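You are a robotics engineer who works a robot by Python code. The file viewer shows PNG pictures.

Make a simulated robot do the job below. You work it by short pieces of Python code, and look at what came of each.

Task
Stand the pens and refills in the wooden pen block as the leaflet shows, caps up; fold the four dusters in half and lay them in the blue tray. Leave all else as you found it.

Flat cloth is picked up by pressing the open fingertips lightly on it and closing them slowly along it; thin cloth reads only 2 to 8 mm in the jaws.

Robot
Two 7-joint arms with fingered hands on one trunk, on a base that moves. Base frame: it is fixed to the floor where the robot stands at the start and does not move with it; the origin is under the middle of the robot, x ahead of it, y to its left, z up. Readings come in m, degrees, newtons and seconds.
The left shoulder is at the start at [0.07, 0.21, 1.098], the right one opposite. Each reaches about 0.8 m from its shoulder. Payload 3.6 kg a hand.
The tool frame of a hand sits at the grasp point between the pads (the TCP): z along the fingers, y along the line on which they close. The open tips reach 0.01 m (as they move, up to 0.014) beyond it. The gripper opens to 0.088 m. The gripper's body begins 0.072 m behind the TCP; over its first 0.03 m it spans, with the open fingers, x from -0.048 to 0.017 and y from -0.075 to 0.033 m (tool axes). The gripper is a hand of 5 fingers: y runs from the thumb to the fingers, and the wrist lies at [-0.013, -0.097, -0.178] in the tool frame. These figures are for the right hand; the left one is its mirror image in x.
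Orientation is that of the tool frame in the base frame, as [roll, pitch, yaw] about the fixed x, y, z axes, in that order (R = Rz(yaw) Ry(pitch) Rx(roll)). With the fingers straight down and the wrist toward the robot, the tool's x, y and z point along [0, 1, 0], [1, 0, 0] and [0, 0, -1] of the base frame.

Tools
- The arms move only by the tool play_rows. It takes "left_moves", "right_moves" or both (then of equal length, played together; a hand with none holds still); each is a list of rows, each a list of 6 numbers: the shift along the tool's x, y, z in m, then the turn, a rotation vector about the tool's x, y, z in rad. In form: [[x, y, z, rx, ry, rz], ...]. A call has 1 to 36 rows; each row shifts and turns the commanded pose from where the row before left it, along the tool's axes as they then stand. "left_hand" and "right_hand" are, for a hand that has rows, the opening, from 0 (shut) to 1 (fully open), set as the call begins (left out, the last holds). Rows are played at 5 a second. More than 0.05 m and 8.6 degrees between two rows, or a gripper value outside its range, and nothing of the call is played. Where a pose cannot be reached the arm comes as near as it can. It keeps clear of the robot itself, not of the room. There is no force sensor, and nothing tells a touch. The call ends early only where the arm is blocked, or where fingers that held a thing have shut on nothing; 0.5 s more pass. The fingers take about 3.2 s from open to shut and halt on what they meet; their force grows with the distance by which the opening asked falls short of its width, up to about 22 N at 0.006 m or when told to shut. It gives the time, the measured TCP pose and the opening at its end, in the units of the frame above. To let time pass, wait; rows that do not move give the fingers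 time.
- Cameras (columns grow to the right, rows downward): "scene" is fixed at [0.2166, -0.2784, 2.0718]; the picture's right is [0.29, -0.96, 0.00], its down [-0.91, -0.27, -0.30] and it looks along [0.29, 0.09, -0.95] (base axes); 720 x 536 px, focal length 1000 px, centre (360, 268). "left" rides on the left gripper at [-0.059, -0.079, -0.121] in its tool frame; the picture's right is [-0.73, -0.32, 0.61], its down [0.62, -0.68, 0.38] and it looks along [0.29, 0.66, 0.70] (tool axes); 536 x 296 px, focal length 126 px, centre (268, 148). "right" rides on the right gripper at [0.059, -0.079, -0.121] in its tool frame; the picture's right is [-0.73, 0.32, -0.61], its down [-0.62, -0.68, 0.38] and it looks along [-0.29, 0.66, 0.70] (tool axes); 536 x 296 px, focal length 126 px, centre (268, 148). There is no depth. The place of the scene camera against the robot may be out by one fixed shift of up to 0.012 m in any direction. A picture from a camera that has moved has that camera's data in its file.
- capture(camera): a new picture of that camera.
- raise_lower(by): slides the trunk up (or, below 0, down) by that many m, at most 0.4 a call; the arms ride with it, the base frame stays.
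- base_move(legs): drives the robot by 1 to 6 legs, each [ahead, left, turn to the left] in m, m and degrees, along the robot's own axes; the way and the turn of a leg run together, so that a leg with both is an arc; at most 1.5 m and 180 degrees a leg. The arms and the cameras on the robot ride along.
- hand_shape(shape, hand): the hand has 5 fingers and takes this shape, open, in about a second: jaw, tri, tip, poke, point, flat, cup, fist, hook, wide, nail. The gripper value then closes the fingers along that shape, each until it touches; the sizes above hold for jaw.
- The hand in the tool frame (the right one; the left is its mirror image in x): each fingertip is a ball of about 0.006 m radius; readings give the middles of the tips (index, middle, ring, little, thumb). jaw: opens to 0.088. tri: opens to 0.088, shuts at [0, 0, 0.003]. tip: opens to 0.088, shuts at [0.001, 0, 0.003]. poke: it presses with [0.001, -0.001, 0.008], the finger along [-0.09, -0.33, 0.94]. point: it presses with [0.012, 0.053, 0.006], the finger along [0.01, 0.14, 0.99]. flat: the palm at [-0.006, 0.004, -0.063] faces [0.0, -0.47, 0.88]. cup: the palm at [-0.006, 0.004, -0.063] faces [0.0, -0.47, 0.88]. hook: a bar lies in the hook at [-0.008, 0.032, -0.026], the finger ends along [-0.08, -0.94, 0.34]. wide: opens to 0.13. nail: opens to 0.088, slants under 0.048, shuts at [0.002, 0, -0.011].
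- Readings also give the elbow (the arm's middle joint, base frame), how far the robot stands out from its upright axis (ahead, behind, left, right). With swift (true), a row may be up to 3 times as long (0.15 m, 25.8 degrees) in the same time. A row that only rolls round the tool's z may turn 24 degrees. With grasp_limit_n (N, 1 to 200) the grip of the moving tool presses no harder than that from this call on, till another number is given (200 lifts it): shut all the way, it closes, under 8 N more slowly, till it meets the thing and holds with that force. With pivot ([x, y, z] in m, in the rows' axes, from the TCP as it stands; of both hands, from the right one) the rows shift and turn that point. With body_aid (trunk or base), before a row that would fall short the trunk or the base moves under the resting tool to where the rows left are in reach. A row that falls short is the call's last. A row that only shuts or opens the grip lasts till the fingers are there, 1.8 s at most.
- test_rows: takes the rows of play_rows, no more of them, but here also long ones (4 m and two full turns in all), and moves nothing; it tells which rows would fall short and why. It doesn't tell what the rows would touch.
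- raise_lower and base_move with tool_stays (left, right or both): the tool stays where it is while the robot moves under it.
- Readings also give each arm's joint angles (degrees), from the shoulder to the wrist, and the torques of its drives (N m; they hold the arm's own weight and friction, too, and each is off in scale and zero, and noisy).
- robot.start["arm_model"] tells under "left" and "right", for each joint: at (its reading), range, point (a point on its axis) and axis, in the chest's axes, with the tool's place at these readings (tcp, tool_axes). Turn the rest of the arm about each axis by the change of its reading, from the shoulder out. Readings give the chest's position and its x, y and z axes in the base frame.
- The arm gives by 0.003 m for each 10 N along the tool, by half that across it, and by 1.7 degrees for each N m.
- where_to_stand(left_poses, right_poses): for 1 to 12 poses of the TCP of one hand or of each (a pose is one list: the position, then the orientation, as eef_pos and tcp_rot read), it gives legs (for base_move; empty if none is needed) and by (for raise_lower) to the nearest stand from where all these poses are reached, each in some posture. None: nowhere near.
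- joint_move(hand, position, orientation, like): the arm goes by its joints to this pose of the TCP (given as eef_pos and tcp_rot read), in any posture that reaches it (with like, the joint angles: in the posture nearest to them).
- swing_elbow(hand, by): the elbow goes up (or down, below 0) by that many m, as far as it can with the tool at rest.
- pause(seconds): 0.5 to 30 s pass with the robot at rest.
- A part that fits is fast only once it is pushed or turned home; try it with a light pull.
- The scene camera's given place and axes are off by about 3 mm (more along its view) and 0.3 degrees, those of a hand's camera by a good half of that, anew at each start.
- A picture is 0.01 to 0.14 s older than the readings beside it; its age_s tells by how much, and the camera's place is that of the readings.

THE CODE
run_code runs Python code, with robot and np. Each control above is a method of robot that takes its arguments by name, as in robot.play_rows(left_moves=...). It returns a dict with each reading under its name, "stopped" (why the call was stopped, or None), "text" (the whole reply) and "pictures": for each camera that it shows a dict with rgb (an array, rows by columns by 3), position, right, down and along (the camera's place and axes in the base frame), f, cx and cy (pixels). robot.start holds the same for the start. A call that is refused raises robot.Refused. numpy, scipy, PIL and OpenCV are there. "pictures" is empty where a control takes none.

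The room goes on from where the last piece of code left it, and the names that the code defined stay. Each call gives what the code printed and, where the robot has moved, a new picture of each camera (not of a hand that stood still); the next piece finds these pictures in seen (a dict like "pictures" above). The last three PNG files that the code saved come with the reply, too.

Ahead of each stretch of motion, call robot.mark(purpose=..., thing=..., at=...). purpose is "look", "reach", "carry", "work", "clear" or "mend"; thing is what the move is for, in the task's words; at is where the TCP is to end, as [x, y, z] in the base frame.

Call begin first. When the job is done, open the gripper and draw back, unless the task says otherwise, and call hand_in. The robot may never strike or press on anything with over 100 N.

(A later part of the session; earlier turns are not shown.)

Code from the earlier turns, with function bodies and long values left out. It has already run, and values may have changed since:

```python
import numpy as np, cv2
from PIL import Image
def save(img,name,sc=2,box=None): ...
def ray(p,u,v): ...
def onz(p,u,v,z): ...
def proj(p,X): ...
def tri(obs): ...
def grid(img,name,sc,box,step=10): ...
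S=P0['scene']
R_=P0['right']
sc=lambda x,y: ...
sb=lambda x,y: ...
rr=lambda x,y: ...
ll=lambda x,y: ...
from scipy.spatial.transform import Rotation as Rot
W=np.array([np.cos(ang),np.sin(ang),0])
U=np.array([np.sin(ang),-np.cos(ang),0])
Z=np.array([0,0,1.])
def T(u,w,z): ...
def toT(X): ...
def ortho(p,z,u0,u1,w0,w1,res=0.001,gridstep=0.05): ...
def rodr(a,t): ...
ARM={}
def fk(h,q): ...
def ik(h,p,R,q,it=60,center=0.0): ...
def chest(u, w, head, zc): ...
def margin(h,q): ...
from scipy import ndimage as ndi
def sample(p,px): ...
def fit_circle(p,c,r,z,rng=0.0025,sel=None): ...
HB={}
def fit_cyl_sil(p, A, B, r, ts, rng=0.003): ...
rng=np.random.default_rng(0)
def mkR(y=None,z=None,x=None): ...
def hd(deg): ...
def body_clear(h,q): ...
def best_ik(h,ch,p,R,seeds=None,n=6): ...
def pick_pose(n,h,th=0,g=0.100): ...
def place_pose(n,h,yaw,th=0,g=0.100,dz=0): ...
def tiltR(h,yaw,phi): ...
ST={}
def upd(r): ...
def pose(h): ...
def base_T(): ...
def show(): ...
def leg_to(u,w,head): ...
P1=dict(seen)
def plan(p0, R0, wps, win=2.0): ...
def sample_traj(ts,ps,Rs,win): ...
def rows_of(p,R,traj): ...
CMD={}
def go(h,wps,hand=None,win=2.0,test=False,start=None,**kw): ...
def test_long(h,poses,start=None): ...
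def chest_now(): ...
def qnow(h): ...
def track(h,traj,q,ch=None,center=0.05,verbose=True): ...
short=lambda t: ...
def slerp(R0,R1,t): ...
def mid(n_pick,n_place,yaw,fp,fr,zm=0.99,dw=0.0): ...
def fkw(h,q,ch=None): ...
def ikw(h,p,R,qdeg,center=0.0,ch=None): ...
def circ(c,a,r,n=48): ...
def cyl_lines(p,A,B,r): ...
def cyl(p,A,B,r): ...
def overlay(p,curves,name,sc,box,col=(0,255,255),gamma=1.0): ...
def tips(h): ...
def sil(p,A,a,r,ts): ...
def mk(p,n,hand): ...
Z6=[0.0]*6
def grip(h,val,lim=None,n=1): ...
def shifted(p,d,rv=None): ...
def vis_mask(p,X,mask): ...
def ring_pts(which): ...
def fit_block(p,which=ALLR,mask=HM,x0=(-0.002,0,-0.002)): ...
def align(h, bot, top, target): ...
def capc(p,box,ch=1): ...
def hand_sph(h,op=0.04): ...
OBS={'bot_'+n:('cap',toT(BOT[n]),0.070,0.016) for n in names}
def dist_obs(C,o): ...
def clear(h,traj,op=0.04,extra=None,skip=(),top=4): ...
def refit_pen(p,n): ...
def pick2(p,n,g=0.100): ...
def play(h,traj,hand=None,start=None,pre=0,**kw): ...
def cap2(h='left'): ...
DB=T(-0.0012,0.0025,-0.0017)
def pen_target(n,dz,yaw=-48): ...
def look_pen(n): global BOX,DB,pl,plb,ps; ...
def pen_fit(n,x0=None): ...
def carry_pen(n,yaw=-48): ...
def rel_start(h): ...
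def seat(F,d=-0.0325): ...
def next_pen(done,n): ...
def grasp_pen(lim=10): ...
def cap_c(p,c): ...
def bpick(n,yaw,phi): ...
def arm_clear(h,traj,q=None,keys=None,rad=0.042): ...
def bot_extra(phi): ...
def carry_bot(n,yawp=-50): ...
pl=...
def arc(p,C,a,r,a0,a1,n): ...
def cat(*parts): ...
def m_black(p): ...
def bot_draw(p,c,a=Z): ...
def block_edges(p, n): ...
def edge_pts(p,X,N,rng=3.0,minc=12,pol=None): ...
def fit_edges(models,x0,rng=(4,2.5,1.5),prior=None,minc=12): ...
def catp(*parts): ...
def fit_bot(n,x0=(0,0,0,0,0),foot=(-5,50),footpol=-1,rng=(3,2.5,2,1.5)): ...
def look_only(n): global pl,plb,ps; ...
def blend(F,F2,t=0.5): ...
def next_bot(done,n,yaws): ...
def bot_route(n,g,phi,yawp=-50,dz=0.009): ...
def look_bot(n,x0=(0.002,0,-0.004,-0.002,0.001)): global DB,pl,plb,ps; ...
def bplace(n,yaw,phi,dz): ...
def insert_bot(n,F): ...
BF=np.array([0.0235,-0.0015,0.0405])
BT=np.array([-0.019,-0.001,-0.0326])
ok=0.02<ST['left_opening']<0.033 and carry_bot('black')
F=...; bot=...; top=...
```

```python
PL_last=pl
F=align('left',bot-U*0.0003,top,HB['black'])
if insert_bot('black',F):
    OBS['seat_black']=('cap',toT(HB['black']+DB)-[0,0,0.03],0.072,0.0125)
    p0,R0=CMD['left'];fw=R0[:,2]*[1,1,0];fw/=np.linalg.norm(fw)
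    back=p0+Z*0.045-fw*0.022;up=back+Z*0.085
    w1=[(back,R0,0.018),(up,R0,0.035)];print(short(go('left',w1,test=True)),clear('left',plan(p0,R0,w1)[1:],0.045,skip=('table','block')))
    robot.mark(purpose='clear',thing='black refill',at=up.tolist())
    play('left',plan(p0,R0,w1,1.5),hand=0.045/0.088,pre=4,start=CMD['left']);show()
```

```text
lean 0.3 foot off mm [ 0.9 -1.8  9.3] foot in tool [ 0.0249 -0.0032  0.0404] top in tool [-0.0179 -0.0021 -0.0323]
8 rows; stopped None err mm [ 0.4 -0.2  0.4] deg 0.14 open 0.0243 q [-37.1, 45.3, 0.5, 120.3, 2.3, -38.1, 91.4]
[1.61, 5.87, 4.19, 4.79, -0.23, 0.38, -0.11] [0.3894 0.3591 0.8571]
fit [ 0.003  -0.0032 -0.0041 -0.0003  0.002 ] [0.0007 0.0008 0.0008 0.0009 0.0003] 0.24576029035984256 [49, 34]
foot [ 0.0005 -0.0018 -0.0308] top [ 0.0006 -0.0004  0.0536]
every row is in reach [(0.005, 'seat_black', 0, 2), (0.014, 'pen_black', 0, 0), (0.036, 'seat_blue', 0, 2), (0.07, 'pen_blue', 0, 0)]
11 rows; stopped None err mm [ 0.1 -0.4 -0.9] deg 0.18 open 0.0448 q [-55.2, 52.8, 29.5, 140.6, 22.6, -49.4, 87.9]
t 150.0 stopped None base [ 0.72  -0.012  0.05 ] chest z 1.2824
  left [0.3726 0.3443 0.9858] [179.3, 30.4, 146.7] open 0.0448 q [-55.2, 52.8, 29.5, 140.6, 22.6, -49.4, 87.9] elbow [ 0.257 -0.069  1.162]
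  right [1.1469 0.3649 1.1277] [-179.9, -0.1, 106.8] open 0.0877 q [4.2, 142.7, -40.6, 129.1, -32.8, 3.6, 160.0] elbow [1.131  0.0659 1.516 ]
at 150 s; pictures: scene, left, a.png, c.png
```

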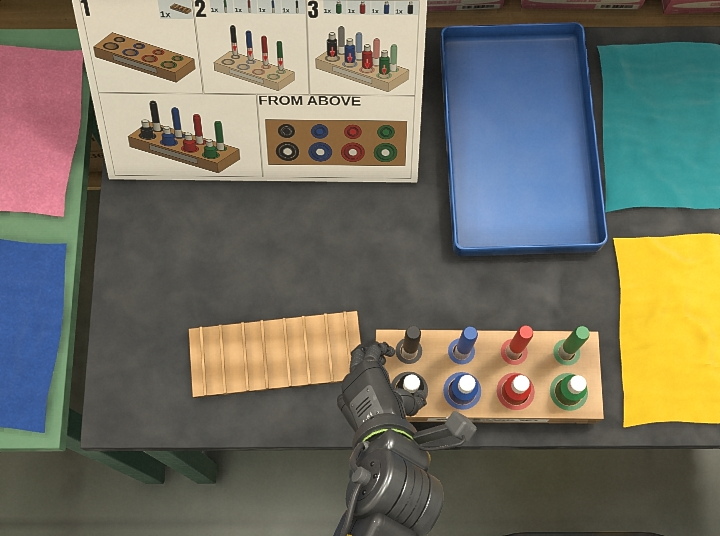

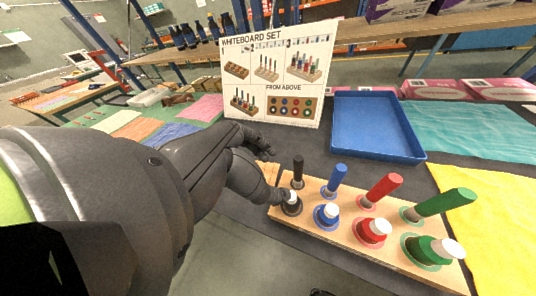

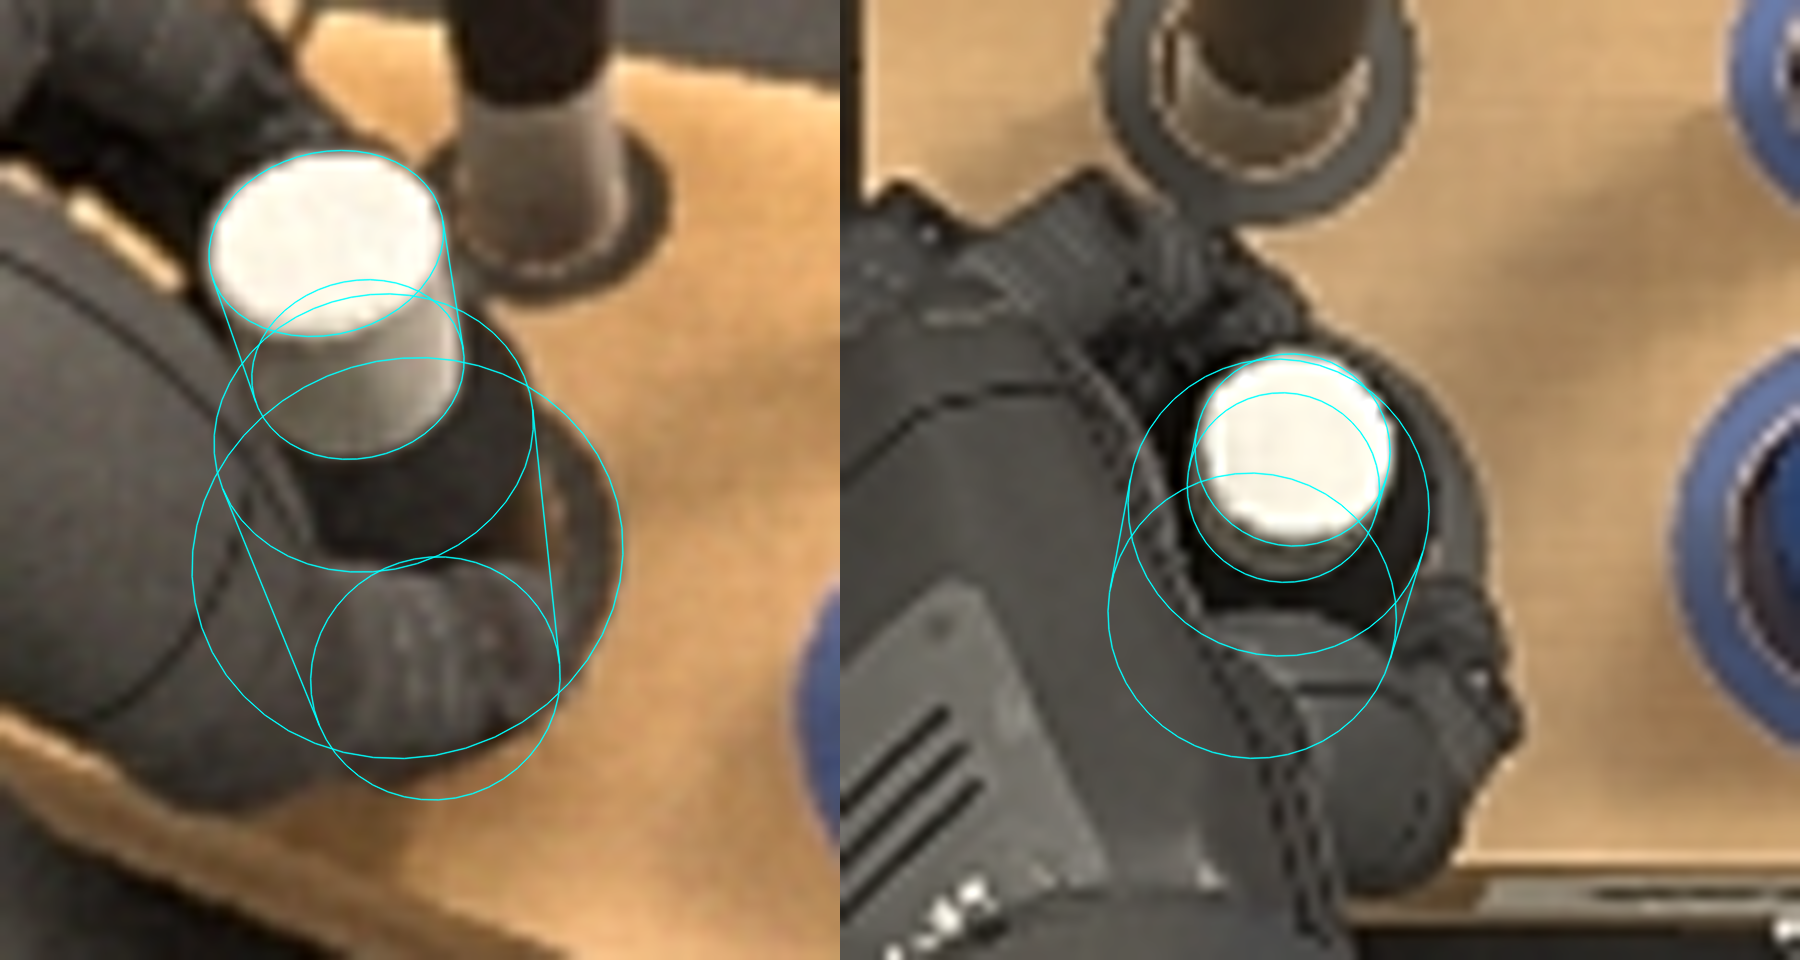

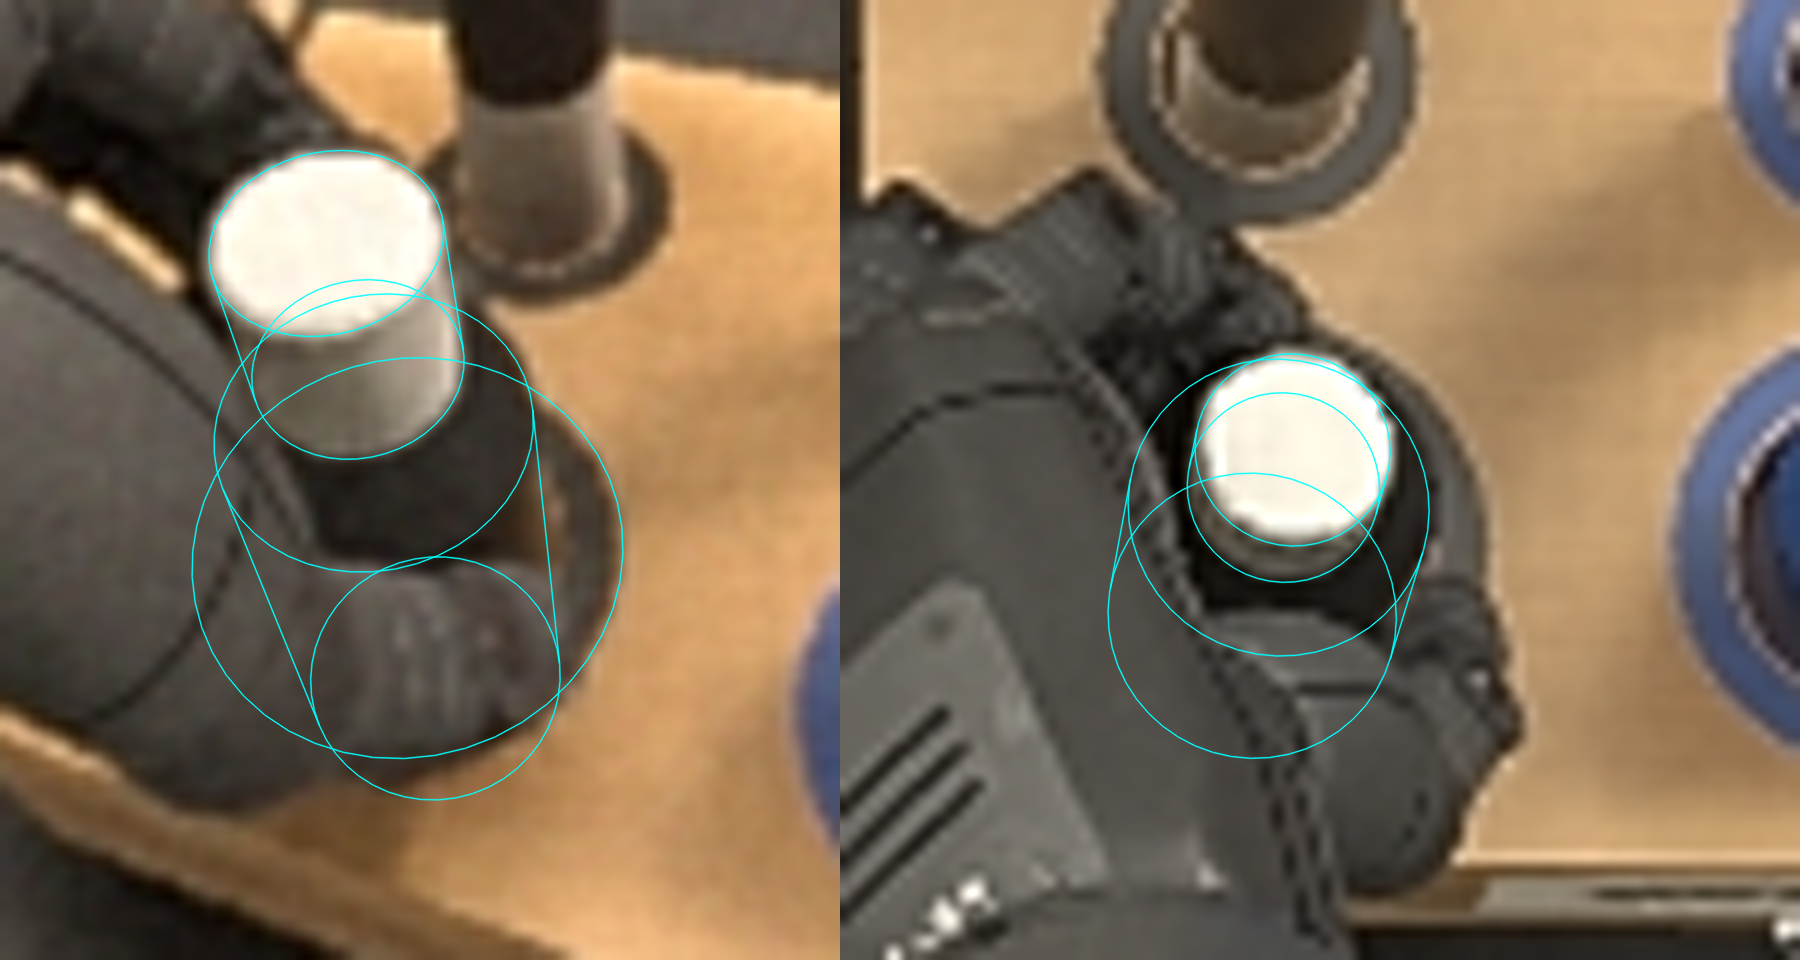

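```python
PL_end=seen['left'];PS_end=seen['scene']
u0,w0,h0=base_T()
RL=mkR(y=U,z=-Z);RR=mkR(y=-U,z=-Z)
for z in(0.62,0.72,0.82,0.95):
    pts_=[(T(u0-0.12,w0+0.33,0.98),RL),(T(u0+0.0,w0+0.30,z),RL)]+[(T(u0+0.0,w0+x,z),RL) for x in np.arange(0.28,0.09,-0.02)]
    print(z,short(test_long('left',pts_))[:230])
pr=robot.capture(camera='right')['pictures']['right'];PR_2=pr
save(PL_end['rgb'],'a.png',3);save(pr['rgb'],'b.png',3)
```

```text
0.62 every row is in reach
0.72 every row is in reach
0.82 every row is in reach
0.95 left hand would fall short: row 7, 8, 9, 10, 11, 12 (row 7: joint 4 at its end (1 is at the shoulder); short by 0.007 m and 0.0 degrees; the last pose is in reach with the trunk moved by 0.1 m; with body_aid the robot looks for a
at 150 s; pictures: scene, a.png, b.png
```

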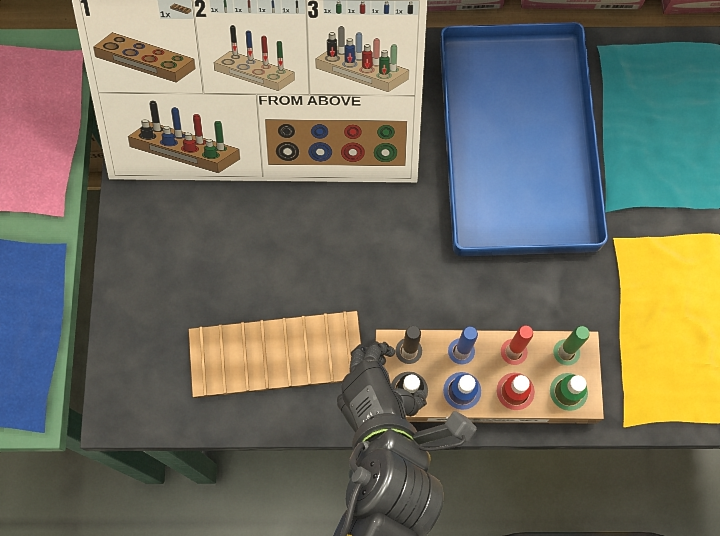

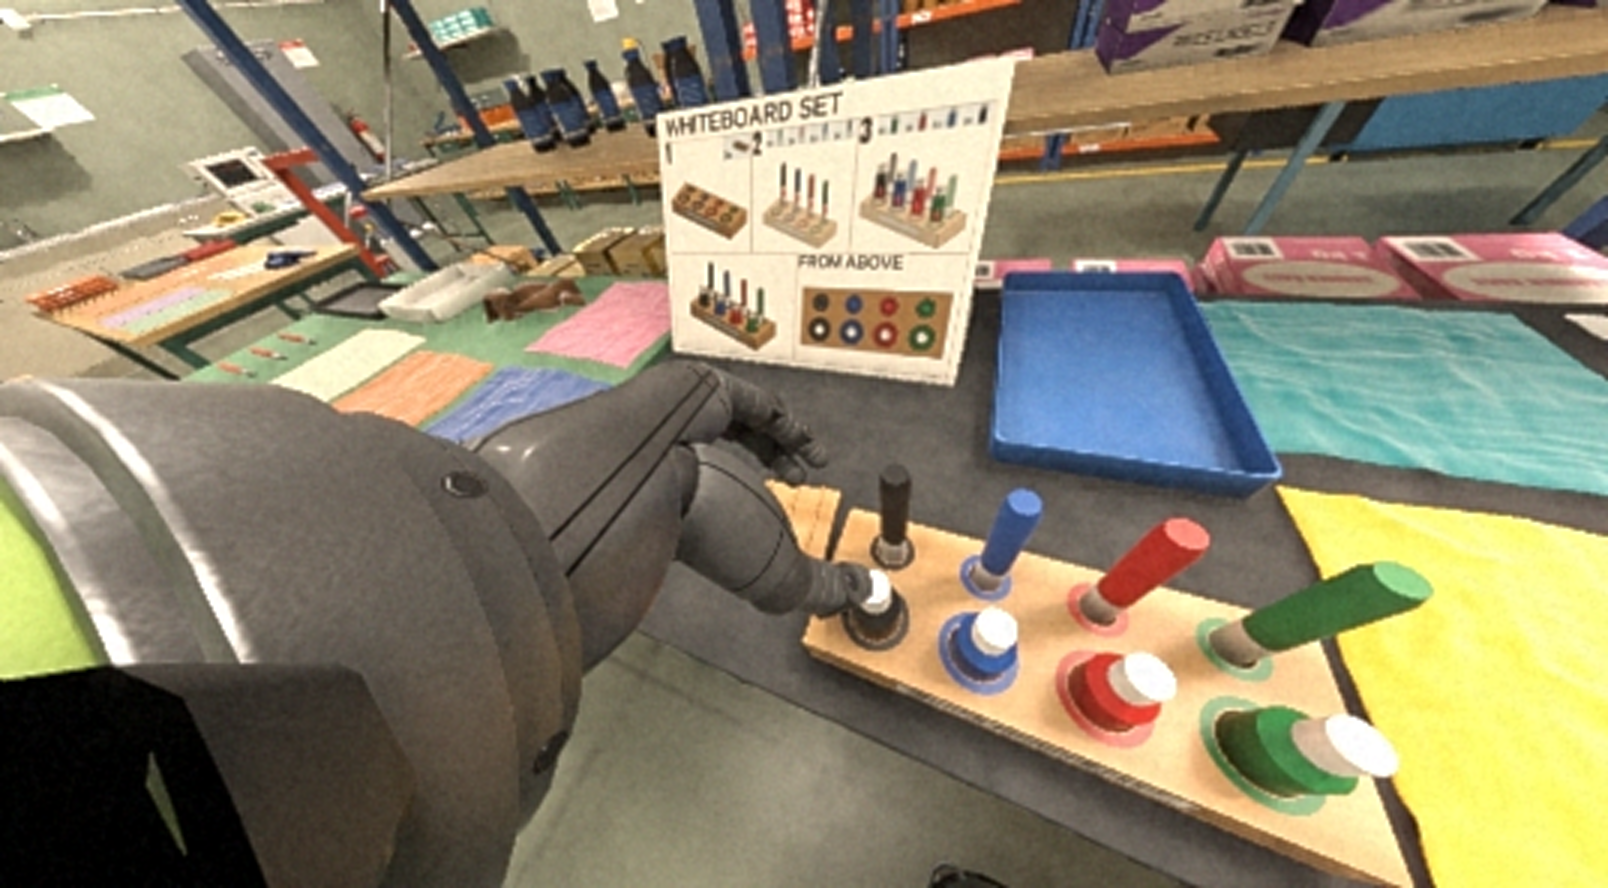

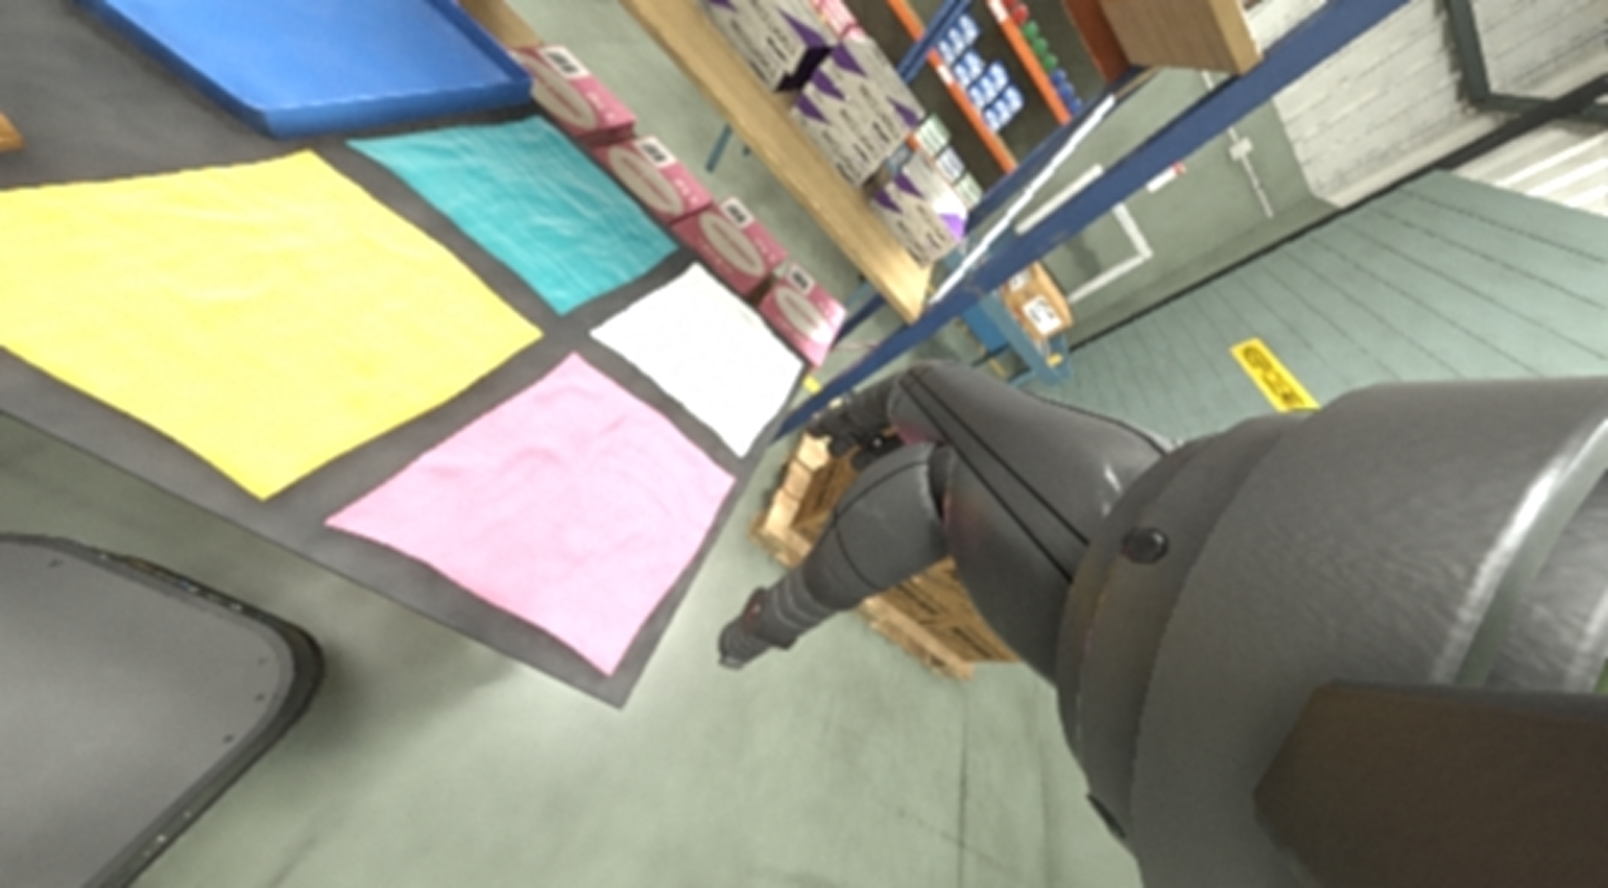

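```python
for z in(0.62,0.72,0.80,0.88):
    xs=np.arange(0.20,-0.16,-0.02)
    pts_=[(T(u0-0.12,w0+0.33,0.98),RL),(T(u0+0.03,w0+0.30,z),RL)]+[(T(u0+0.03,w0+x,z),RL) for x in xs]
    t=short(test_long('left',pts_));import re
    m=re.search(r'\(row (\d+): ([^;]*)',t);print(z,(round(xs[int(m.group(1))-3],2),m.group(2)) if m else t)
# higher probes with the hand level, fingers pointing at the trunk
for z in(0.95,1.05,1.15,1.25):
    Rb=mkR(x=-Z,z=hd(-150));xs=np.arange(0.26,-0.1,-0.02)
    pts_=[(T(u0-0.12,w0+0.35,z),mkR(x=-Z,z=hd(-90))),(T(u0,w0+0.28,z),Rb)]+[(T(u0,w0+x,z),Rb) for x in xs]
    t=short(test_long('left',pts_));m=re.search(r'\(row (\d+): ([^;]*)',t);print(z,(m.group(1),round(xs[int(m.group(1))-3],2),m.group(2)) if m else t)
R1p=P1['right'];L1p=P1['left']
print('shelf corner',toT(tri([(PR_2,912/3,318/3),(L1p,408,12)])[0]),tri([(PR_2,912/3,318/3),(L1p,408,12),(R_,1115/3,332/3)]))
for nm,(a,b) in dict(y_nr=((265,498),(500,264)),y_fr=((541,335),(392,170)),p_fl=((574,352),(404,163)),w_nl=((590,333),(389,155)),w_nr=((743,457),(474,107)),t_nr=((564,314),(380,161))).items():
    X,e=tri([(PR_2,a[0]/3,a[1]/3),(L1p,*b)]);print(nm,toT(X),e,toT(onz(PR_2,a[0]/3,a[1]/3,0.802)),toT(onz(L1p,*b,0.802)))
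# tray rim
for nm,(a,b) in dict(nl=((455,249),(993,446)),nr=((606,245),(1280,477)),fl=((442,27),(1002,276)),fr=((582,24),(1178,274))).items():
    X,e=tri([(shifted(S,T(-0.001,0.003,-0.002)),*a),(PL_end,b[0]/3,b[1]/3)]);print(nm,toT(X),e)
```

```text
0.62 (np.float64(0.0), "the arm would meet the robot's body")
0.72 (np.float64(0.0), "the arm would meet the robot's body")
0.8 (np.float64(0.0), "the arm would meet the robot's body")
0.88 (np.float64(0.0), "the arm would meet the robot's body")
0.95 ('18', np.float64(-0.04), "the arm would meet the robot's body")
1.05 ('13', np.float64(0.06), "the arm would meet the robot's body")
1.15 ('9', np.float64(0.14), 'joint 4 at its end (1 is at the shoulder)')
1.25 ('1', np.float64(-0.06), 'joint 4 at its end (1 is at the shoulder)')
shelf corner [1.2696 0.8941 1.0024] (array([ 1.2332, -0.9603,  0.9947]), [array([0.2, 0.7]), array([-2.1,  2.1]), array([ 0.8, -0.2])])
y_nr [0.9093 0.3115 0.8105] [array([-0.7,  0.2]), array([-0.3, -0.6])] [0.9063 0.3128 0.802 ] [0.9107 0.3084 0.802 ]
y_fr [0.916  0.5607 0.808 ] [array([ 0.3, -0. ]), array([0. , 0.3])] [0.9132 0.5635 0.802 ] [0.9181 0.5625 0.802 ]
p_fl [0.954  0.5606 0.8199] [array([-0.2,  0. ]), array([-0. , -0.2])] [0.9487 0.5726 0.802 ] [0.959  0.5631 0.802 ]
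w_nl [0.9461 0.6039 0.8125] [array([ 0.6, -0.1]), array([0. , 0.6])] [0.9417 0.6095 0.802 ] [0.9506 0.608  0.802 ]
w_nr [1.1919 0.5976 0.8141] [array([ 0., -0.]), array([-0.,  0.])] [1.1947 0.6061 0.802 ] [1.2005 0.6004 0.802 ]
t_nr [0.912  0.6024 0.8119] [array([ 0.6, -0.1]), array([0.1, 0.6])] [0.9071 0.6075 0.802 ] [0.9156 0.6064 0.802 ]
nl [0.455  0.5495 0.8179] [array([1.2, 0. ]), array([-0.6, -0.1])]
nr [0.649  0.5486 0.8358] [array([0.4, 0.3]), array([-0.4, -0.2])]
fl [0.4452 0.8792 0.8223] [array([0.8, 0. ]), array([-0.3,  0. ])]
fr [0.6435 0.8787 0.8293] [array([2.1, 0.7]), array([-1. , -0.1])]
at 150 s; pictures: scene
```

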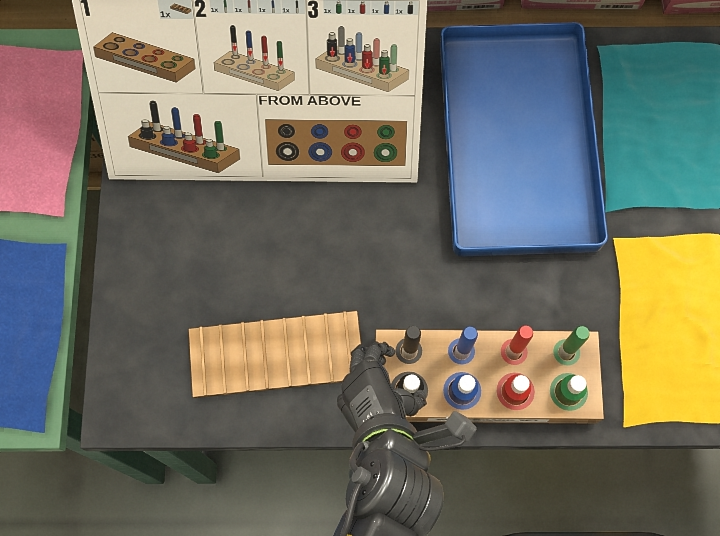

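```python
def clothR(h,tau=0,rho=0,yaw=0):
    # opposing hands, closing along u; tau: fingers lean forward; rho: fingers lean to +u
    R=mkR(y=U if h=='left' else -U,z=-Z)
    return rodr(Z,np.radians(yaw))@rodr(W,-np.radians(rho))@rodr(U,np.radians(tau))@R
print(toT(clothR('left',15,0)[:,2]),toT(clothR('left',0,15)[:,2]))
def body_clear(h,q):
    x,Rx,P,AX=fk(h,q)
    pts_=[P[2]*(1-t)+P[3]*t for t in(.5,1)]+[P[3]*(1-t)+P[5]*t for t in(.33,.66,1)]+[P[6],x]
    return min(np.linalg.norm(np.maximum(np.abs(p_-[0.0,0,-0.05])-[0.06,0.07,0.12],0))-0.05-0.045 for p_ in pts_)
DUS=dict(yellow=(0.790,0.443),teal=(0.790,0.735),pink=(1.075,0.443),white=(1.075,0.735))
def pair(u,w,z,tl=0,tr=0,rho=0,s=0.075): return {'left':(T(u,w-s,z),clothR('left',tl,rho)),'right':(T(u,w+s,z),clothR('right',tr,rho))}
def ev(st,pp):
    ch=chest(*st);return [round(best_ik(h,ch,*pp[h],n=5)[0]) for h in('left','right')]
for st in[(0.64,0.18,0,1.2),(0.64,0.20,0,1.22),(0.66,0.22,0,1.25),(0.62,0.18,0,1.15),(0.68,0.2,10,1.2)]:
    print(st)
    for tau in(0,12):
        print('  tau',tau,'trayL',ev(st,pair(0.485,0.70,0.82,0,tau)),'trayR',ev(st,pair(0.615,0.70,0.82,0,tau)),'hiL',ev(st,pair(0.485,0.70,0.98,0,tau)),'hiR',ev(st,pair(0.66,0.70,0.98,0,tau)),'teal',ev(st,pair(*DUS['teal'],0.81,0,tau)),'tealhi',ev(st,pair(*DUS['teal'],0.98,0,tau)),'yellow',ev(st,pair(*DUS['yellow'],0.81,0,tau)))
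for st in[(0.86,0.20,0,1.22),(0.86,0.18,0,1.2),(0.86,0.1,0,1.22),(0.86,0.05,0,1.22),(1.0,0.03,0,1.22)]:
    print(st,[(n,ev(st,pair(*DUS[n],z,0,0))) for n in('white','pink') for z in(0.81,0.98)])
print('here',[ev((u0,w0,0,1.282),pair(*DUS['yellow'],z,0,0)) for z in(0.81,0.98)])
```

```text
[ 0.      0.2588 -0.9659] [ 0.2588  0.     -0.9659]
(0.64, 0.18, 0, 1.2)
  tau 0 trayL [24, -99] trayR [32, 23] hiL [17, -99] hiR [20, 10] teal [23, -99] tealhi [24, 10] yellow [18, 26]
  tau 12 trayL [40, -99] trayR [42, 35] hiL [16, 18] hiR [22, 29] teal [23, 18] tealhi [19, 18] yellow [24, 19]
(0.64, 0.2, 0, 1.22)
  tau 0 trayL [42, -99] trayR [40, 26] hiL [29, 13] hiR [36, 30] teal [25, -99] tealhi [21, 15] yellow [10, 25]
  tau 12 trayL [31, 9] trayR [28, 37] hiL [18, 21] hiR [36, 24] teal [25, 20] tealhi [24, 22] yellow [-99, 19]
(0.66, 0.22, 0, 1.25)
  tau 0 trayL [26, -99] trayR [32, 27] hiL [24, 12] hiR [10, 26] teal [23, 20] tealhi [19, 22] yellow [27, 26]
  tau 12 trayL [45, 3] trayR [39, 35] hiL [20, 19] hiR [22, 21] teal [27, 36] tealhi [26, 17] yellow [1, 21]
(0.62, 0.18, 0, 1.15)
  tau 0 trayL [34, -99] trayR [27, 30] hiL [28, 9] hiR [23, 15] teal [22, 6] tealhi [24, 3] yellow [-99, 20]
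  tau 12 trayL [21, 18] trayR [38, 32] hiL [22, 23] hiR [32, 11] teal [20, 21] tealhi [25, 12] yellow [22, 13]
(0.68, 0.2, 10, 1.2)
  tau 0 trayL [33, 11] trayR [37, 33] hiL [15, 17] hiR [35, 20] teal [19, 23] tealhi [22, 16] yellow [24, 15]
  tau 12 trayL [23, 24] trayR [40, 39] hiL [29, 31] hiR [23, 29] teal [18, 20] tealhi [21, 18] yellow [14, -99]
(0.86, 0.2, 0, 1.22) [('white', [10, -99]), ('white', [17, 3]), ('pink', [14, 28]), ('pink', [-99, 10])]
(0.86, 0.18, 0, 1.2) [('white', [8, -99]), ('white', [16, 4]), ('pink', [15, 29]), ('pink', [11, 14])]
(0.86, 0.1, 0, 1.22) [('white', [-99, -99]), ('white', [-99, -99]), ('pink', [15, 34]), ('pink', [11, 18])]
(0.86, 0.05, 0, 1.22) [('white', [-99, -99]), ('white', [-99, -99]), ('pink', [21, 30]), ('pink', [13, 7])]
(1.0, 0.03, 0, 1.22) [('white', [-99, -99]), ('white', [-99, -99]), ('pink', [27, 42]), ('pink', [9, 33])]
here [[41, 36], [21, 27]]
at 150 s; pictures: none, as the robot has not moved
```

```python
def omask(p,n,z=0.802,box=None,res=0.001):
    cu,cw=DUS[n];box=box or (cu-0.145,cu+0.145,cw-0.145,cw+0.145)
    im=ortho(p,z,*box,res=res,gridstep=0).astype(float);r_,g_,b_=im[...,0],im[...,1],im[...,2]
    m={'yellow':(r_+g_)/2-b_>50,'teal':(g_-r_>35)&(g_>b_-15),'pink':(r_>185)&(r_-g_>8)&(b_>g_-5),'white':im.min(-1)>175}[n]
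    m=ndi.binary_fill_holes(ndi.binary_opening(m,iterations=2));lab,k=ndi.label(m)
    if k==0:return None
    m=lab==(np.bincount(lab.ravel())[1:].argmax()+1);yy,xx=np.nonzero(m);u=box[0]+(xx+.5)*res;w=box[3]-(yy+.5)*res
    rows=[(u[yy==y].min(),u[yy==y].max()) for y in range(yy.min()+25,yy.max()-25,5)];cols=[(w[xx==x].min(),w[xx==x].max()) for x in range(xx.min()+25,xx.max()-25,5)]
    return np.round([u.mean(),w.mean(),np.sqrt(m.sum())*res],4),np.round(np.median(rows,0),4),np.round(np.median(cols,0),4)
Sr=shifted(S,T(-0.001,0.003,-0.002))
for n in DUS:
    print(n)
    for nm,p_ in(('L1',L1p),('R1',R1p),('R2',PR_2),('S',Sr)):
        if nm=='S' and n in('pink','white'):continue
        print('   ',nm,omask(p_,n))
```

```text
yellow
    L1 (array([0.7935, 0.4424, 0.2559]), array([0.6655, 0.9225]), array([0.3155, 0.5705]))
    R1 (array([0.7901, 0.4486, 0.2536]), array([0.6615, 0.9165]), array([0.3185, 0.5745]))
    R2 (array([0.7932, 0.4521, 0.2486]), array([0.6625, 0.9165]), array([0.3195, 0.5745]))
    S (array([0.7326, 0.4508, 0.1825]), array([0.6665, 0.7975]), array([0.3225, 0.5725]))
teal
    L1 (array([0.7947, 0.7305, 0.2489]), array([0.6695, 0.9205]), array([0.6075, 0.8565]))
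    R1 (array([0.7875, 0.7369, 0.2566]), array([0.6585, 0.9155]), array([0.6085, 0.8675]))
    R2 (array([0.7875, 0.7371, 0.2556]), array([0.6595, 0.9155]), array([0.6095, 0.8665]))
    S (array([0.7481, 0.7404, 0.2024]), array([0.6665, 0.8285]), array([0.6145, 0.8645]))
pink
    L1 (array([1.0561, 0.471 , 0.2071]), array([0.9545, 1.141 ]), array([0.3945, 0.5665]))
    R1 (array([1.0748, 0.4465, 0.256 ]), array([0.9465, 1.2035]), array([0.3195, 0.5735]))
    R2 (array([1.0749, 0.4467, 0.2554]), array([0.9465, 1.2035]), array([0.3205, 0.5745]))
white
    L1 (array([1.0874, 0.7201, 0.2373]), array([0.9555, 1.2055]), array([0.6075, 0.8515]))
    R1 (array([1.0748, 0.7379, 0.2583]), array([0.9455, 1.2035]), array([0.6105, 0.8665]))
    R2 (array([1.0747, 0.7383, 0.2575]), array([0.9465, 1.2035]), array([0.6115, 0.8665]))
at 150 s; pictures: none, as the robot has not moved
```

```python
DUS=dict(yellow=(0.792,0.446),teal=(0.792,0.736),pink=(1.077,0.446),white=(1.077,0.736))
HANDS=('left','right')
def plan2(start,wps,win=2.0):
    # wps: (dict hand->(p,R), v[, wdeg])
    ts=[0];P={h:[start[h][0]] for h in HANDS};Rr={h:[start[h][1]] for h in HANDS}
    for w_ in wps:
        v=w_[1] if len(w_)>1 else 0.045;wd=w_[2] if len(w_)>2 else 8.2;d=1e-3
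        for h in HANDS:
            p,R=w_[0][h];d=max(d,np.linalg.norm(p-P[h][-1])/v,np.degrees(Rot.from_matrix(Rr[h][-1].T@R).magnitude())/wd);P[h].append(p);Rr[h].append(R)
        ts.append(ts[-1]+d)
    return {h:sample_traj(np.array(ts),P[h],Rr[h],win) for h in HANDS}
def now2(): return {h:pose(h) for h in HANDS}
def rows2(start,tr,pre=0): return {h+'_moves':[Z6]*pre+rows_of(*start[h],tr[h]) for h in HANDS}
def hh_clear(tr,op=0.04):
    sl,sr=hand_sph('left',op),hand_sph('right',op);m=9
    for (pl_,Rl),(pr_,Rr_) in zip(tr['left'],tr['right']):
        a=pl_+sl[:,:3]@Rl.T;b=pr_+sr[:,:3]@Rr_.T;m=min(m,(np.linalg.norm(a[:,None]-b[None],axis=-1)-sl[:,3][:,None]-sr[:,3][None]).min())
    return round(float(m),3)
def check2(wps,start=None,win=2.0,op=0.045,verbose=True):
    start=start or now2();tr=plan2(start,wps,win);t=robot.test_rows(**rows2(start,tr))['text'];ok=t.startswith('every')
    if verbose:
        print(len(tr['left']),'rows:',' | '.join(l[:260] for l in t.split('\n') if 'fingertips' not in l),'hand-hand',hh_clear(tr,op))
        for h in HANDS: print('   ',h,clear(h,tr[h],op,skip=('table',),top=3),arm_clear(h,tr[h])[:2])
    return ok
def go2(wps,start=None,win=2.0,hand=None,pre=0,**kw):
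    start=start or now2();tr=plan2(start,wps,win);a=rows2(start,tr,pre)
    if hand is not None:a.update(left_hand=float(hand),right_hand=float(hand))
    r=upd(robot.play_rows(**a,**kw));print(len(a['left_moves']),'rows; stopped',r['stopped'],'t',ST['time_s'])
    for h in HANDS:
        CMD[h]=tr[h][-1];pm,Rm=pose(h)
        print('   ',h,toT(pm),'err',np.round(toT(pm-CMD[h][0])*1000,1),np.round(np.degrees(Rot.from_matrix(Rm@CMD[h][1].T).magnitude()),2),'open',ST[h+'_opening'],'q',ST[h+'_joint angles'],'tq',ST[h+'_joint torques'])
    return r
def cmd2(): return {h:CMD[h] for h in HANDS}
SP=0.078
def pair(u,w,z,tl=0,tr=0,rho=0,s=None):
    s=s or SP;return {'left':(T(u,w-s,z),clothR('left',tl,rho)),'right':(T(u,w+s,z),clothR('right',tr,rho))}
def between(a,b,t,tr=None,dz=0,dw=0): return {h:(a[h][0]*(1-t)+b[h][0]*t+Z*dz+W*dw,slerp(a[h][1],b[h][1],t if tr is None else tr)) for h in HANDS}
hov=pair(*DUS['yellow'],0.86);s0=now2()
m1={'left':(T(0.55,0.345,1.01),slerp(s0['left'][1],hov['left'][1],0.55)),'right':(T(0.99,0.46,1.04),slerp(s0['right'][1],hov['right'][1],0.55))}
m2=pair(0.765,0.44,0.97);m2['right']=(T(0.84,0.52,0.96),m2['right'][1])
wy=[(m1,),(m2,),(hov,0.035)]
check2(wy+[(pair(*DUS['yellow'],0.81),),(pair(*DUS['yellow'],0.98),)])
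```

```text
27 rows: right hand would fall short: row 16, 17, 18, 19, 20, 21, 22 (row 16: joint 1, 2 at its end (1 is at the shoulder); short by 0.013 m and 3.0 degrees; another posture of the arm reaches the last pose; with body_aid the robot looks for a place from which the rows hand-hand 0.075
    left [(0.049, 'pen_black', 2, 1), (0.054, 'pen_blue', 4, 1), (0.06, 'pen_red', 7, 1)] ((0.167, 'pen_red', 22), array([-65., 146.,  46., 128.,  87., -11.,  -0.]))
    right [(0.093, 'trayN', 21, 4), (0.093, 'trayR', 21, 4), (0.14, 'block', 21, 3)] ((0.294, 'table', 21), array([-66., 144.,  38., 101., -23.,  24., 100.]))
at 150 s; pictures: scene
```

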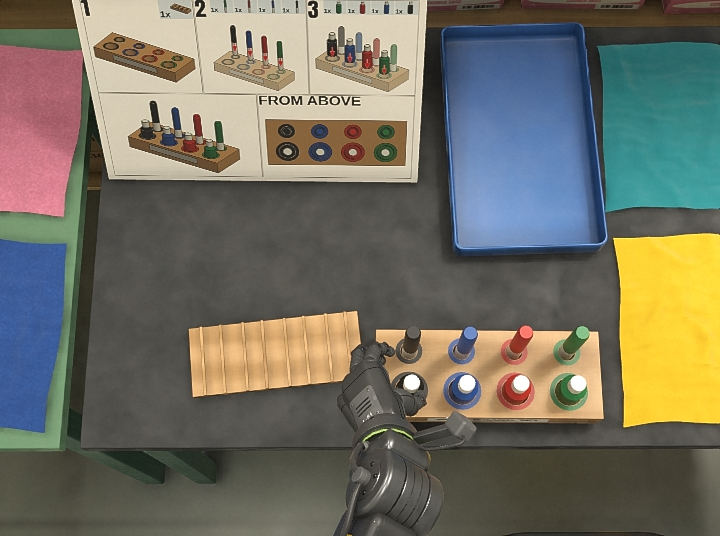

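```python
def sols(h,p,R,ch=None,n=40):
    cp,cR=ch or chest_now();lo,hi=ARM[h]['lim'].T;out=[]
    for _ in range(n):
        q,e=ik(h,cR.T@(p-cp),cR.T@R,lo+(hi-lo)*rng.uniform(.1,.9,7),it=50,center=0.1)
        if e<1e-3 and q[1]<np.radians(85): out.append((round(margin(h,q).min()),np.round(np.degrees(q)).astype(int).tolist(),np.round(toT(fkw(h,q,(cp,cR))[2][3]),2).tolist()))
    return sorted(out,reverse=True)
for h in HANDS:
    print(h,'hover');[print('  ',s_) for s_ in sols(h,*hov[h])[:12:2]]
cht=chest(0.66,0.20,8,1.2)
for h in HANDS:
    print(h,'tray');[print('  ',s_) for s_ in sols(h,*pair(0.485,0.70,0.82,0,10)[h],ch=cht)[:10:2]]
```

```text
left hover
   (40, [66, 19, -107, 95, 70, -32, -10], [0.43, 0.33, 1.16])
   (27, [42, 20, -77, 95, 60, -54, -25], [0.43, 0.26, 1.07])
   (20, [34, 18, -66, 95, 56, -61, -30], [0.44, 0.24, 1.04])
   (18, [31, 17, -63, 95, 54, -63, -32], [0.45, 0.23, 1.03])
   (15, [29, 15, -60, 95, -128, 66, 146], [0.45, 0.22, 1.03])
   (14, [28, 15, -58, 95, 52, -67, -34], [0.45, 0.21, 1.02])
right hover
   (39, [72, 26, -107, 64, -53, 42, 105], [1.04, 0.33, 1.18])
   (38, [70, 26, -104, 64, -56, 43, 106], [1.04, 0.33, 1.18])
   (27, [58, 26, -80, 64, 102, -54, -68], [1.04, 0.31, 1.13])
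   (23, [79, 22, -124, 64, -32, 36, 95], [1.02, 0.34, 1.21])
   (21, [51, 25, -67, 64, 91, -60, -67], [1.03, 0.29, 1.11])
   (20, [50, 24, -65, 64, 89, -61, -67], [1.03, 0.29, 1.11])
left tray
   (39, [76, 44, -108, 95, 115, -41, -67], [0.22, 0.44, 1.13])
   (39, [75, 44, -107, 94, -66, 42, 113], [0.22, 0.44, 1.13])
   (35, [70, 45, -99, 95, 109, -46, -64], [0.22, 0.43, 1.11])
   (35, [70, 45, -100, 94, -71, 46, 116], [0.22, 0.43, 1.11])
   (33, [67, 45, -95, 95, 106, -48, -63], [0.22, 0.42, 1.1])
right tray
   (23, [73, 0, -103, 44, 110, -35, -54], [0.79, 0.58, 1.1])
   (23, [73, 0, -104, 44, -68, 35, 126], [0.79, 0.58, 1.11])
   (23, [72, 0, -101, 44, 108, -36, -53], [0.79, 0.58, 1.1])
   (23, [72, 0, -102, 44, 109, -36, -54], [0.79, 0.58, 1.1])
   (23, [68, 0, -90, 44, 97, -40, -52], [0.79, 0.57, 1.09])
at 150 s; pictures: none, as the robot has not moved
```

```python
def jpath(h,q1,q0=None,n=21):
    q0=qnow(h) if q0 is None else q0;tr=[];fa=9;pts_=[]
    for t in np.linspace(0,1,n):
        q=q0+(q1-q0)*t;x,R,P=fkw(h,q);tr.append((x,R));pts_.append(np.r_[toT(x),toT(P[3])])
        C=toT(np.array([P[3]*(1-s)+P[5]*s for s in np.linspace(0,1,9)]));fa=min(fa,min((dist_obs(C.copy(),o)-0.045).min() for o in OBS.values()))
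    return tr,np.array(pts_),fa
hov=pair(*DUS['yellow'],0.875)
QH={}
for h,qd in(('left',[66,19,-107,95,70,-32,-10]),('right',[72,26,-107,64,-53,42,105])):
    q1,e=ikw(h,*hov[h],qd);QH[h]=q1;tr,pp_,fa=jpath(h,q1)
    print(h,np.round(np.degrees(q1)),clear(h,tr,0.088),round(fa,3));print(np.round(pp_[::2],2))
```

```text
left [  68.   20. -106.   98.   70.  -34.   -9.] [(-0.013, 'pen_red', 7, 13), (-0.012, 'pen_blue', 4, 1), (-0.012, 'pen_green', 8, 8), (0.001, 'pen_black', 2, 1)] 0.083
[[ 0.37  0.34  0.99  0.26 -0.07  1.16]
 [ 0.42  0.35  0.95  0.27 -0.05  1.12]
 [ 0.48  0.37  0.93  0.29 -0.02  1.09]
 [ 0.56  0.38  0.93  0.3   0.01  1.06]
 [ 0.63  0.38  0.93  0.32  0.06  1.04]
 [ 0.7   0.38  0.94  0.34  0.11  1.03]
 [ 0.76  0.37  0.94  0.36  0.16  1.03]
 [ 0.8   0.35  0.94  0.38  0.21  1.05]
 [ 0.82  0.34  0.92  0.4   0.26  1.08]
 [ 0.82  0.34  0.9   0.41  0.3   1.12]
 [ 0.79  0.37  0.88  0.43  0.33  1.16]]
right [  74.   27. -108.   67.  -53.   42.  107.] [(0.044, 'table', 17, 2), (0.09, 'trayN', 20, 1), (0.09, 'trayR', 20, 1), (0.134, 'block', 20, 3)] 0.172
[[1.15 0.36 1.13 1.13 0.06 1.52]
 [1.17 0.36 1.1  1.17 0.04 1.47]
 [1.18 0.37 1.06 1.21 0.04 1.41]
 [1.17 0.38 1.02 1.23 0.04 1.35]
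 [1.14 0.4  0.97 1.24 0.07 1.3 ]
 [1.09 0.42 0.93 1.23 0.1  1.24]
 [1.03 0.44 0.89 1.21 0.15 1.21]
 [0.96 0.46 0.87 1.18 0.2  1.18]
 [0.9  0.48 0.86 1.15 0.25 1.17]
 [0.84 0.5  0.86 1.1  0.29 1.18]
 [0.79 0.52 0.88 1.04 0.33 1.19]]
at 150 s; pictures: none, as the robot has not moved
```

```python
for zl,ul in((1.0,0.75),(1.03,0.74),(1.05,0.74)):
    pL=(T(ul,0.375,zl),clothR('left'))
    for qd in([66,19,-107,120,70,-45,-10],[75,30,-115,120,70,-45,-10]):
        q1,e=ikw('left',*pL,qd);tr,pp_,fa=jpath('left',q1);print(zl,np.round(np.degrees(q1)),round(e,4),clear('left',tr,0.045,top=2),round(fa,3),np.round(pp_[:,2].min(),3))
pR=(T(0.82,0.52,0.97),clothR('right'))
q1,e=ikw('right',*pR,[78,30,-108,85,-53,50,107]);tr,pp_,fa=jpath('right',q1);print(np.round(np.degrees(q1)),clear('right',tr,0.088,top=2),fa)
```

```text
1.0 [ 78.  32. -96. 114.  81. -46.  -9.] 0.0 [(0.013, 'pen_blue', 4, 1), (0.014, 'pen_red', 5, 1)] 0.143 0.967
1.0 [  83.   31. -103.  114.   83.  -41.   -8.] 0.0 [(0.015, 'pen_blue', 3, 1), (0.016, 'pen_red', 5, 1)] 0.144 0.969
1.03 [ 81.  34. -95. 117.  85. -48.  -9.] 0.0 [(0.02, 'pen_blue', 4, 1), (0.022, 'pen_red', 5, 1)] 0.156 0.973
1.03 [  87.   34. -101.  117.   87.  -43.   -9.] 0.0 [(0.019, 'pen_blue', 3, 1), (0.026, 'pen_red', 5, 1)] 0.156 0.975
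1.05 [ 83.  35. -93. 118.  87. -50.  -9.] 0.0 [(0.022, 'pen_blue', 3, 1), (0.027, 'pen_red', 5, 1)] 0.161 0.975
1.05 [  89.   34. -100.  118.   90.  -45.   -9.] 0.0 [(0.021, 'pen_blue', 3, 1), (0.03, 'pen_black', 2, 1)] 0.161 0.977
[  85.   37. -108.   81.  -55.   47.  115.] [(0.129, 'table', 15, 2), (0.17, 'trayN', 20, 1)] 0.24815475364370349
at 150 s; pictures: none, as the robot has not moved
```

```python
hov=pair(*DUS['yellow'],0.865)
s0=now2()
wl=[(T(0.52,0.35,1.01),slerp(s0['left'][1],hov['left'][1],0.35)),(T(0.74,0.372,0.99),hov['left'][1]),(*hov['left'],0.035)]
rel=lambda u,w,z:T(u-0.66+u0,w-0.20+w0,z+0.08)
print(short(test_long('left',[w_[:2] for w_ in wl]+[(T(0.792,0.368,0.81),RL),(T(0.792,0.368,1.0),RL),(rel(0.66,0.625,0.98),RL),(rel(0.485,0.625,0.82),RL),(rel(0.49,0.625,0.74),RL),(rel(0.6,0.75,0.82),RL)])))
tr=plan(*pose('left'),wl);print(len(tr),short(go('left',wl,test=True)),clear('left',tr,0.045))
for c in(0,0.05,0.2): track('left',tr,qnow('left'),center=c)
```

```text
left hand would fall short: row 1, 2 (row 1: joint 4 at its end (1 is at the shoulder); short by 0.083 m and 25.0 degrees; another posture of the arm reaches the last pose; with body_aid the robot looks for a place from which the rows are in reach)
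22 left hand would fall short: row 4, 5 (row 4: joint 4 at its end (1 is at the shoulder); short by 0.01 m and 3.0 degrees; another posture of the arm reaches the last pose; with body_aid the robot looks for a place from which the rows are in reach) [(0.049, 'pen_black', 1, 1), (0.053, 'table', 21, 0), (0.056, 'pen_blue', 3, 1), (0.058, 'pen_green', 9, 1)]
   end q [ 39.  20. -72.  96.  58. -57. -26.] min margin 0 err 0.0099 body 0.141 max step 24.0
   end q [ 49.  21. -85.  96.  63. -49. -20.] min margin 0 err 0.0099 body 0.158 max step 11.0
   end q [ 50.  22. -85.  96.  63. -48. -20.] min margin 0 err 0.01 body 0.158 max step 15.0
at 150 s; pictures: scene
```

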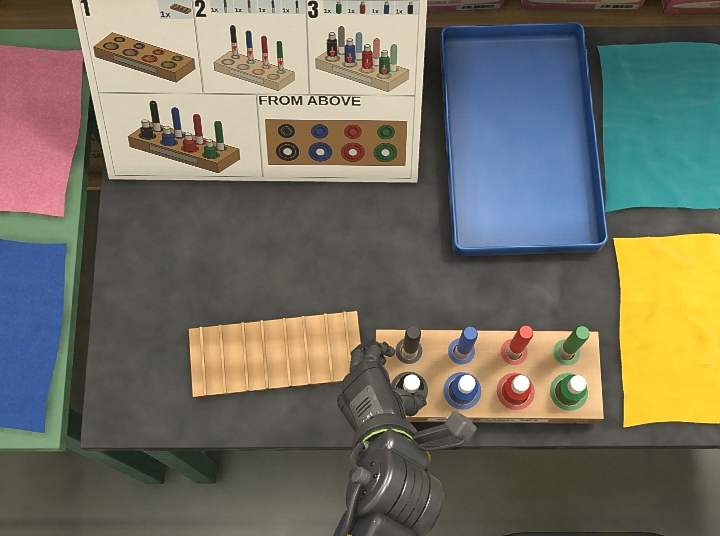

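```python
wl=[(T(0.48,0.42,1.005),slerp(s0['left'][1],hov['left'][1],0.35)),(T(0.74,0.39,0.995),hov['left'][1]),(*hov['left'],0.035)]
t2=short(test_long('left',[w_[:2] for w_ in wl]+[(T(0.792,0.368,0.81),RL),(T(0.792,0.368,1.0),RL),(rel(0.66,0.625,0.98),RL),(rel(0.485,0.625,0.82),RL),(rel(0.49,0.625,0.74),RL),(rel(0.6,0.75,0.82),RL)]));print(t2)
tr=plan(*pose('left'),wl);t=short(go('left',wl,test=True));c=clear('left',tr,0.045);print(len(tr),t,c)
track('left',tr,qnow('left'),center=0.05)
if t.startswith('every') and t2.startswith('every') and c[0][0]>0.025:
    robot.mark(purpose='reach',thing='yellow duster',at=T(0.792,0.446-SP,0.81).tolist())
    go('left',wl)
    robot.mark(purpose='reach',thing='yellow duster',at=T(0.792,0.446+SP,0.81).tolist())
    upd(robot.hand_shape(shape='tri',hand='right'))
    pR=(T(0.795,0.524,0.93),clothR('right'));q1,e=ikw('right',*pR,[78,30,-108,75,-53,47,110])
    r=upd(robot.joint_move(hand='right',position=pR[0].tolist(),orientation=Rot.from_matrix(pR[1]).as_euler('xyz',degrees=True).tolist(),like=np.degrees(q1).tolist()));show()
```

```text
every row is in reach
23 every row is in reach [(0.039, 'pen_black', 2, 1), (0.046, 'pen_green', 11, 2), (0.046, 'pen_red', 8, 2), (0.05, 'pen_blue', 5, 2)]
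   end q [ 49.  22. -85.  96.  63. -48. -20.] min margin 4 err 0.0 body 0.158 max step 12.0
23 rows; stopped None err mm [0.4 0.2 0.5] deg 0.29 open 0.0448 q [38.6, 20.0, -71.9, 97.3, 57.7, -57.9, -26.1]
t 159.9 stopped None base [ 0.72  -0.012  0.05 ] chest z 1.2815
  left [0.7922 0.3681 0.8656] [180.0, -0.2, 16.5] open 0.0448 q [38.7, 20.1, -72.0, 97.7, 57.5, -58.0, -25.7] elbow [0.4301 0.2528 1.055 ]
  right [0.7946 0.5237 0.9299] [179.9, 0.1, -163.0] open 0.0863 q [81.0, 31.5, -108.4, 77.0, -55.9, 43.0, 114.8] elbow [1.0668 0.3316 1.23  ]
at 160 s; pictures: scene, right, left
```

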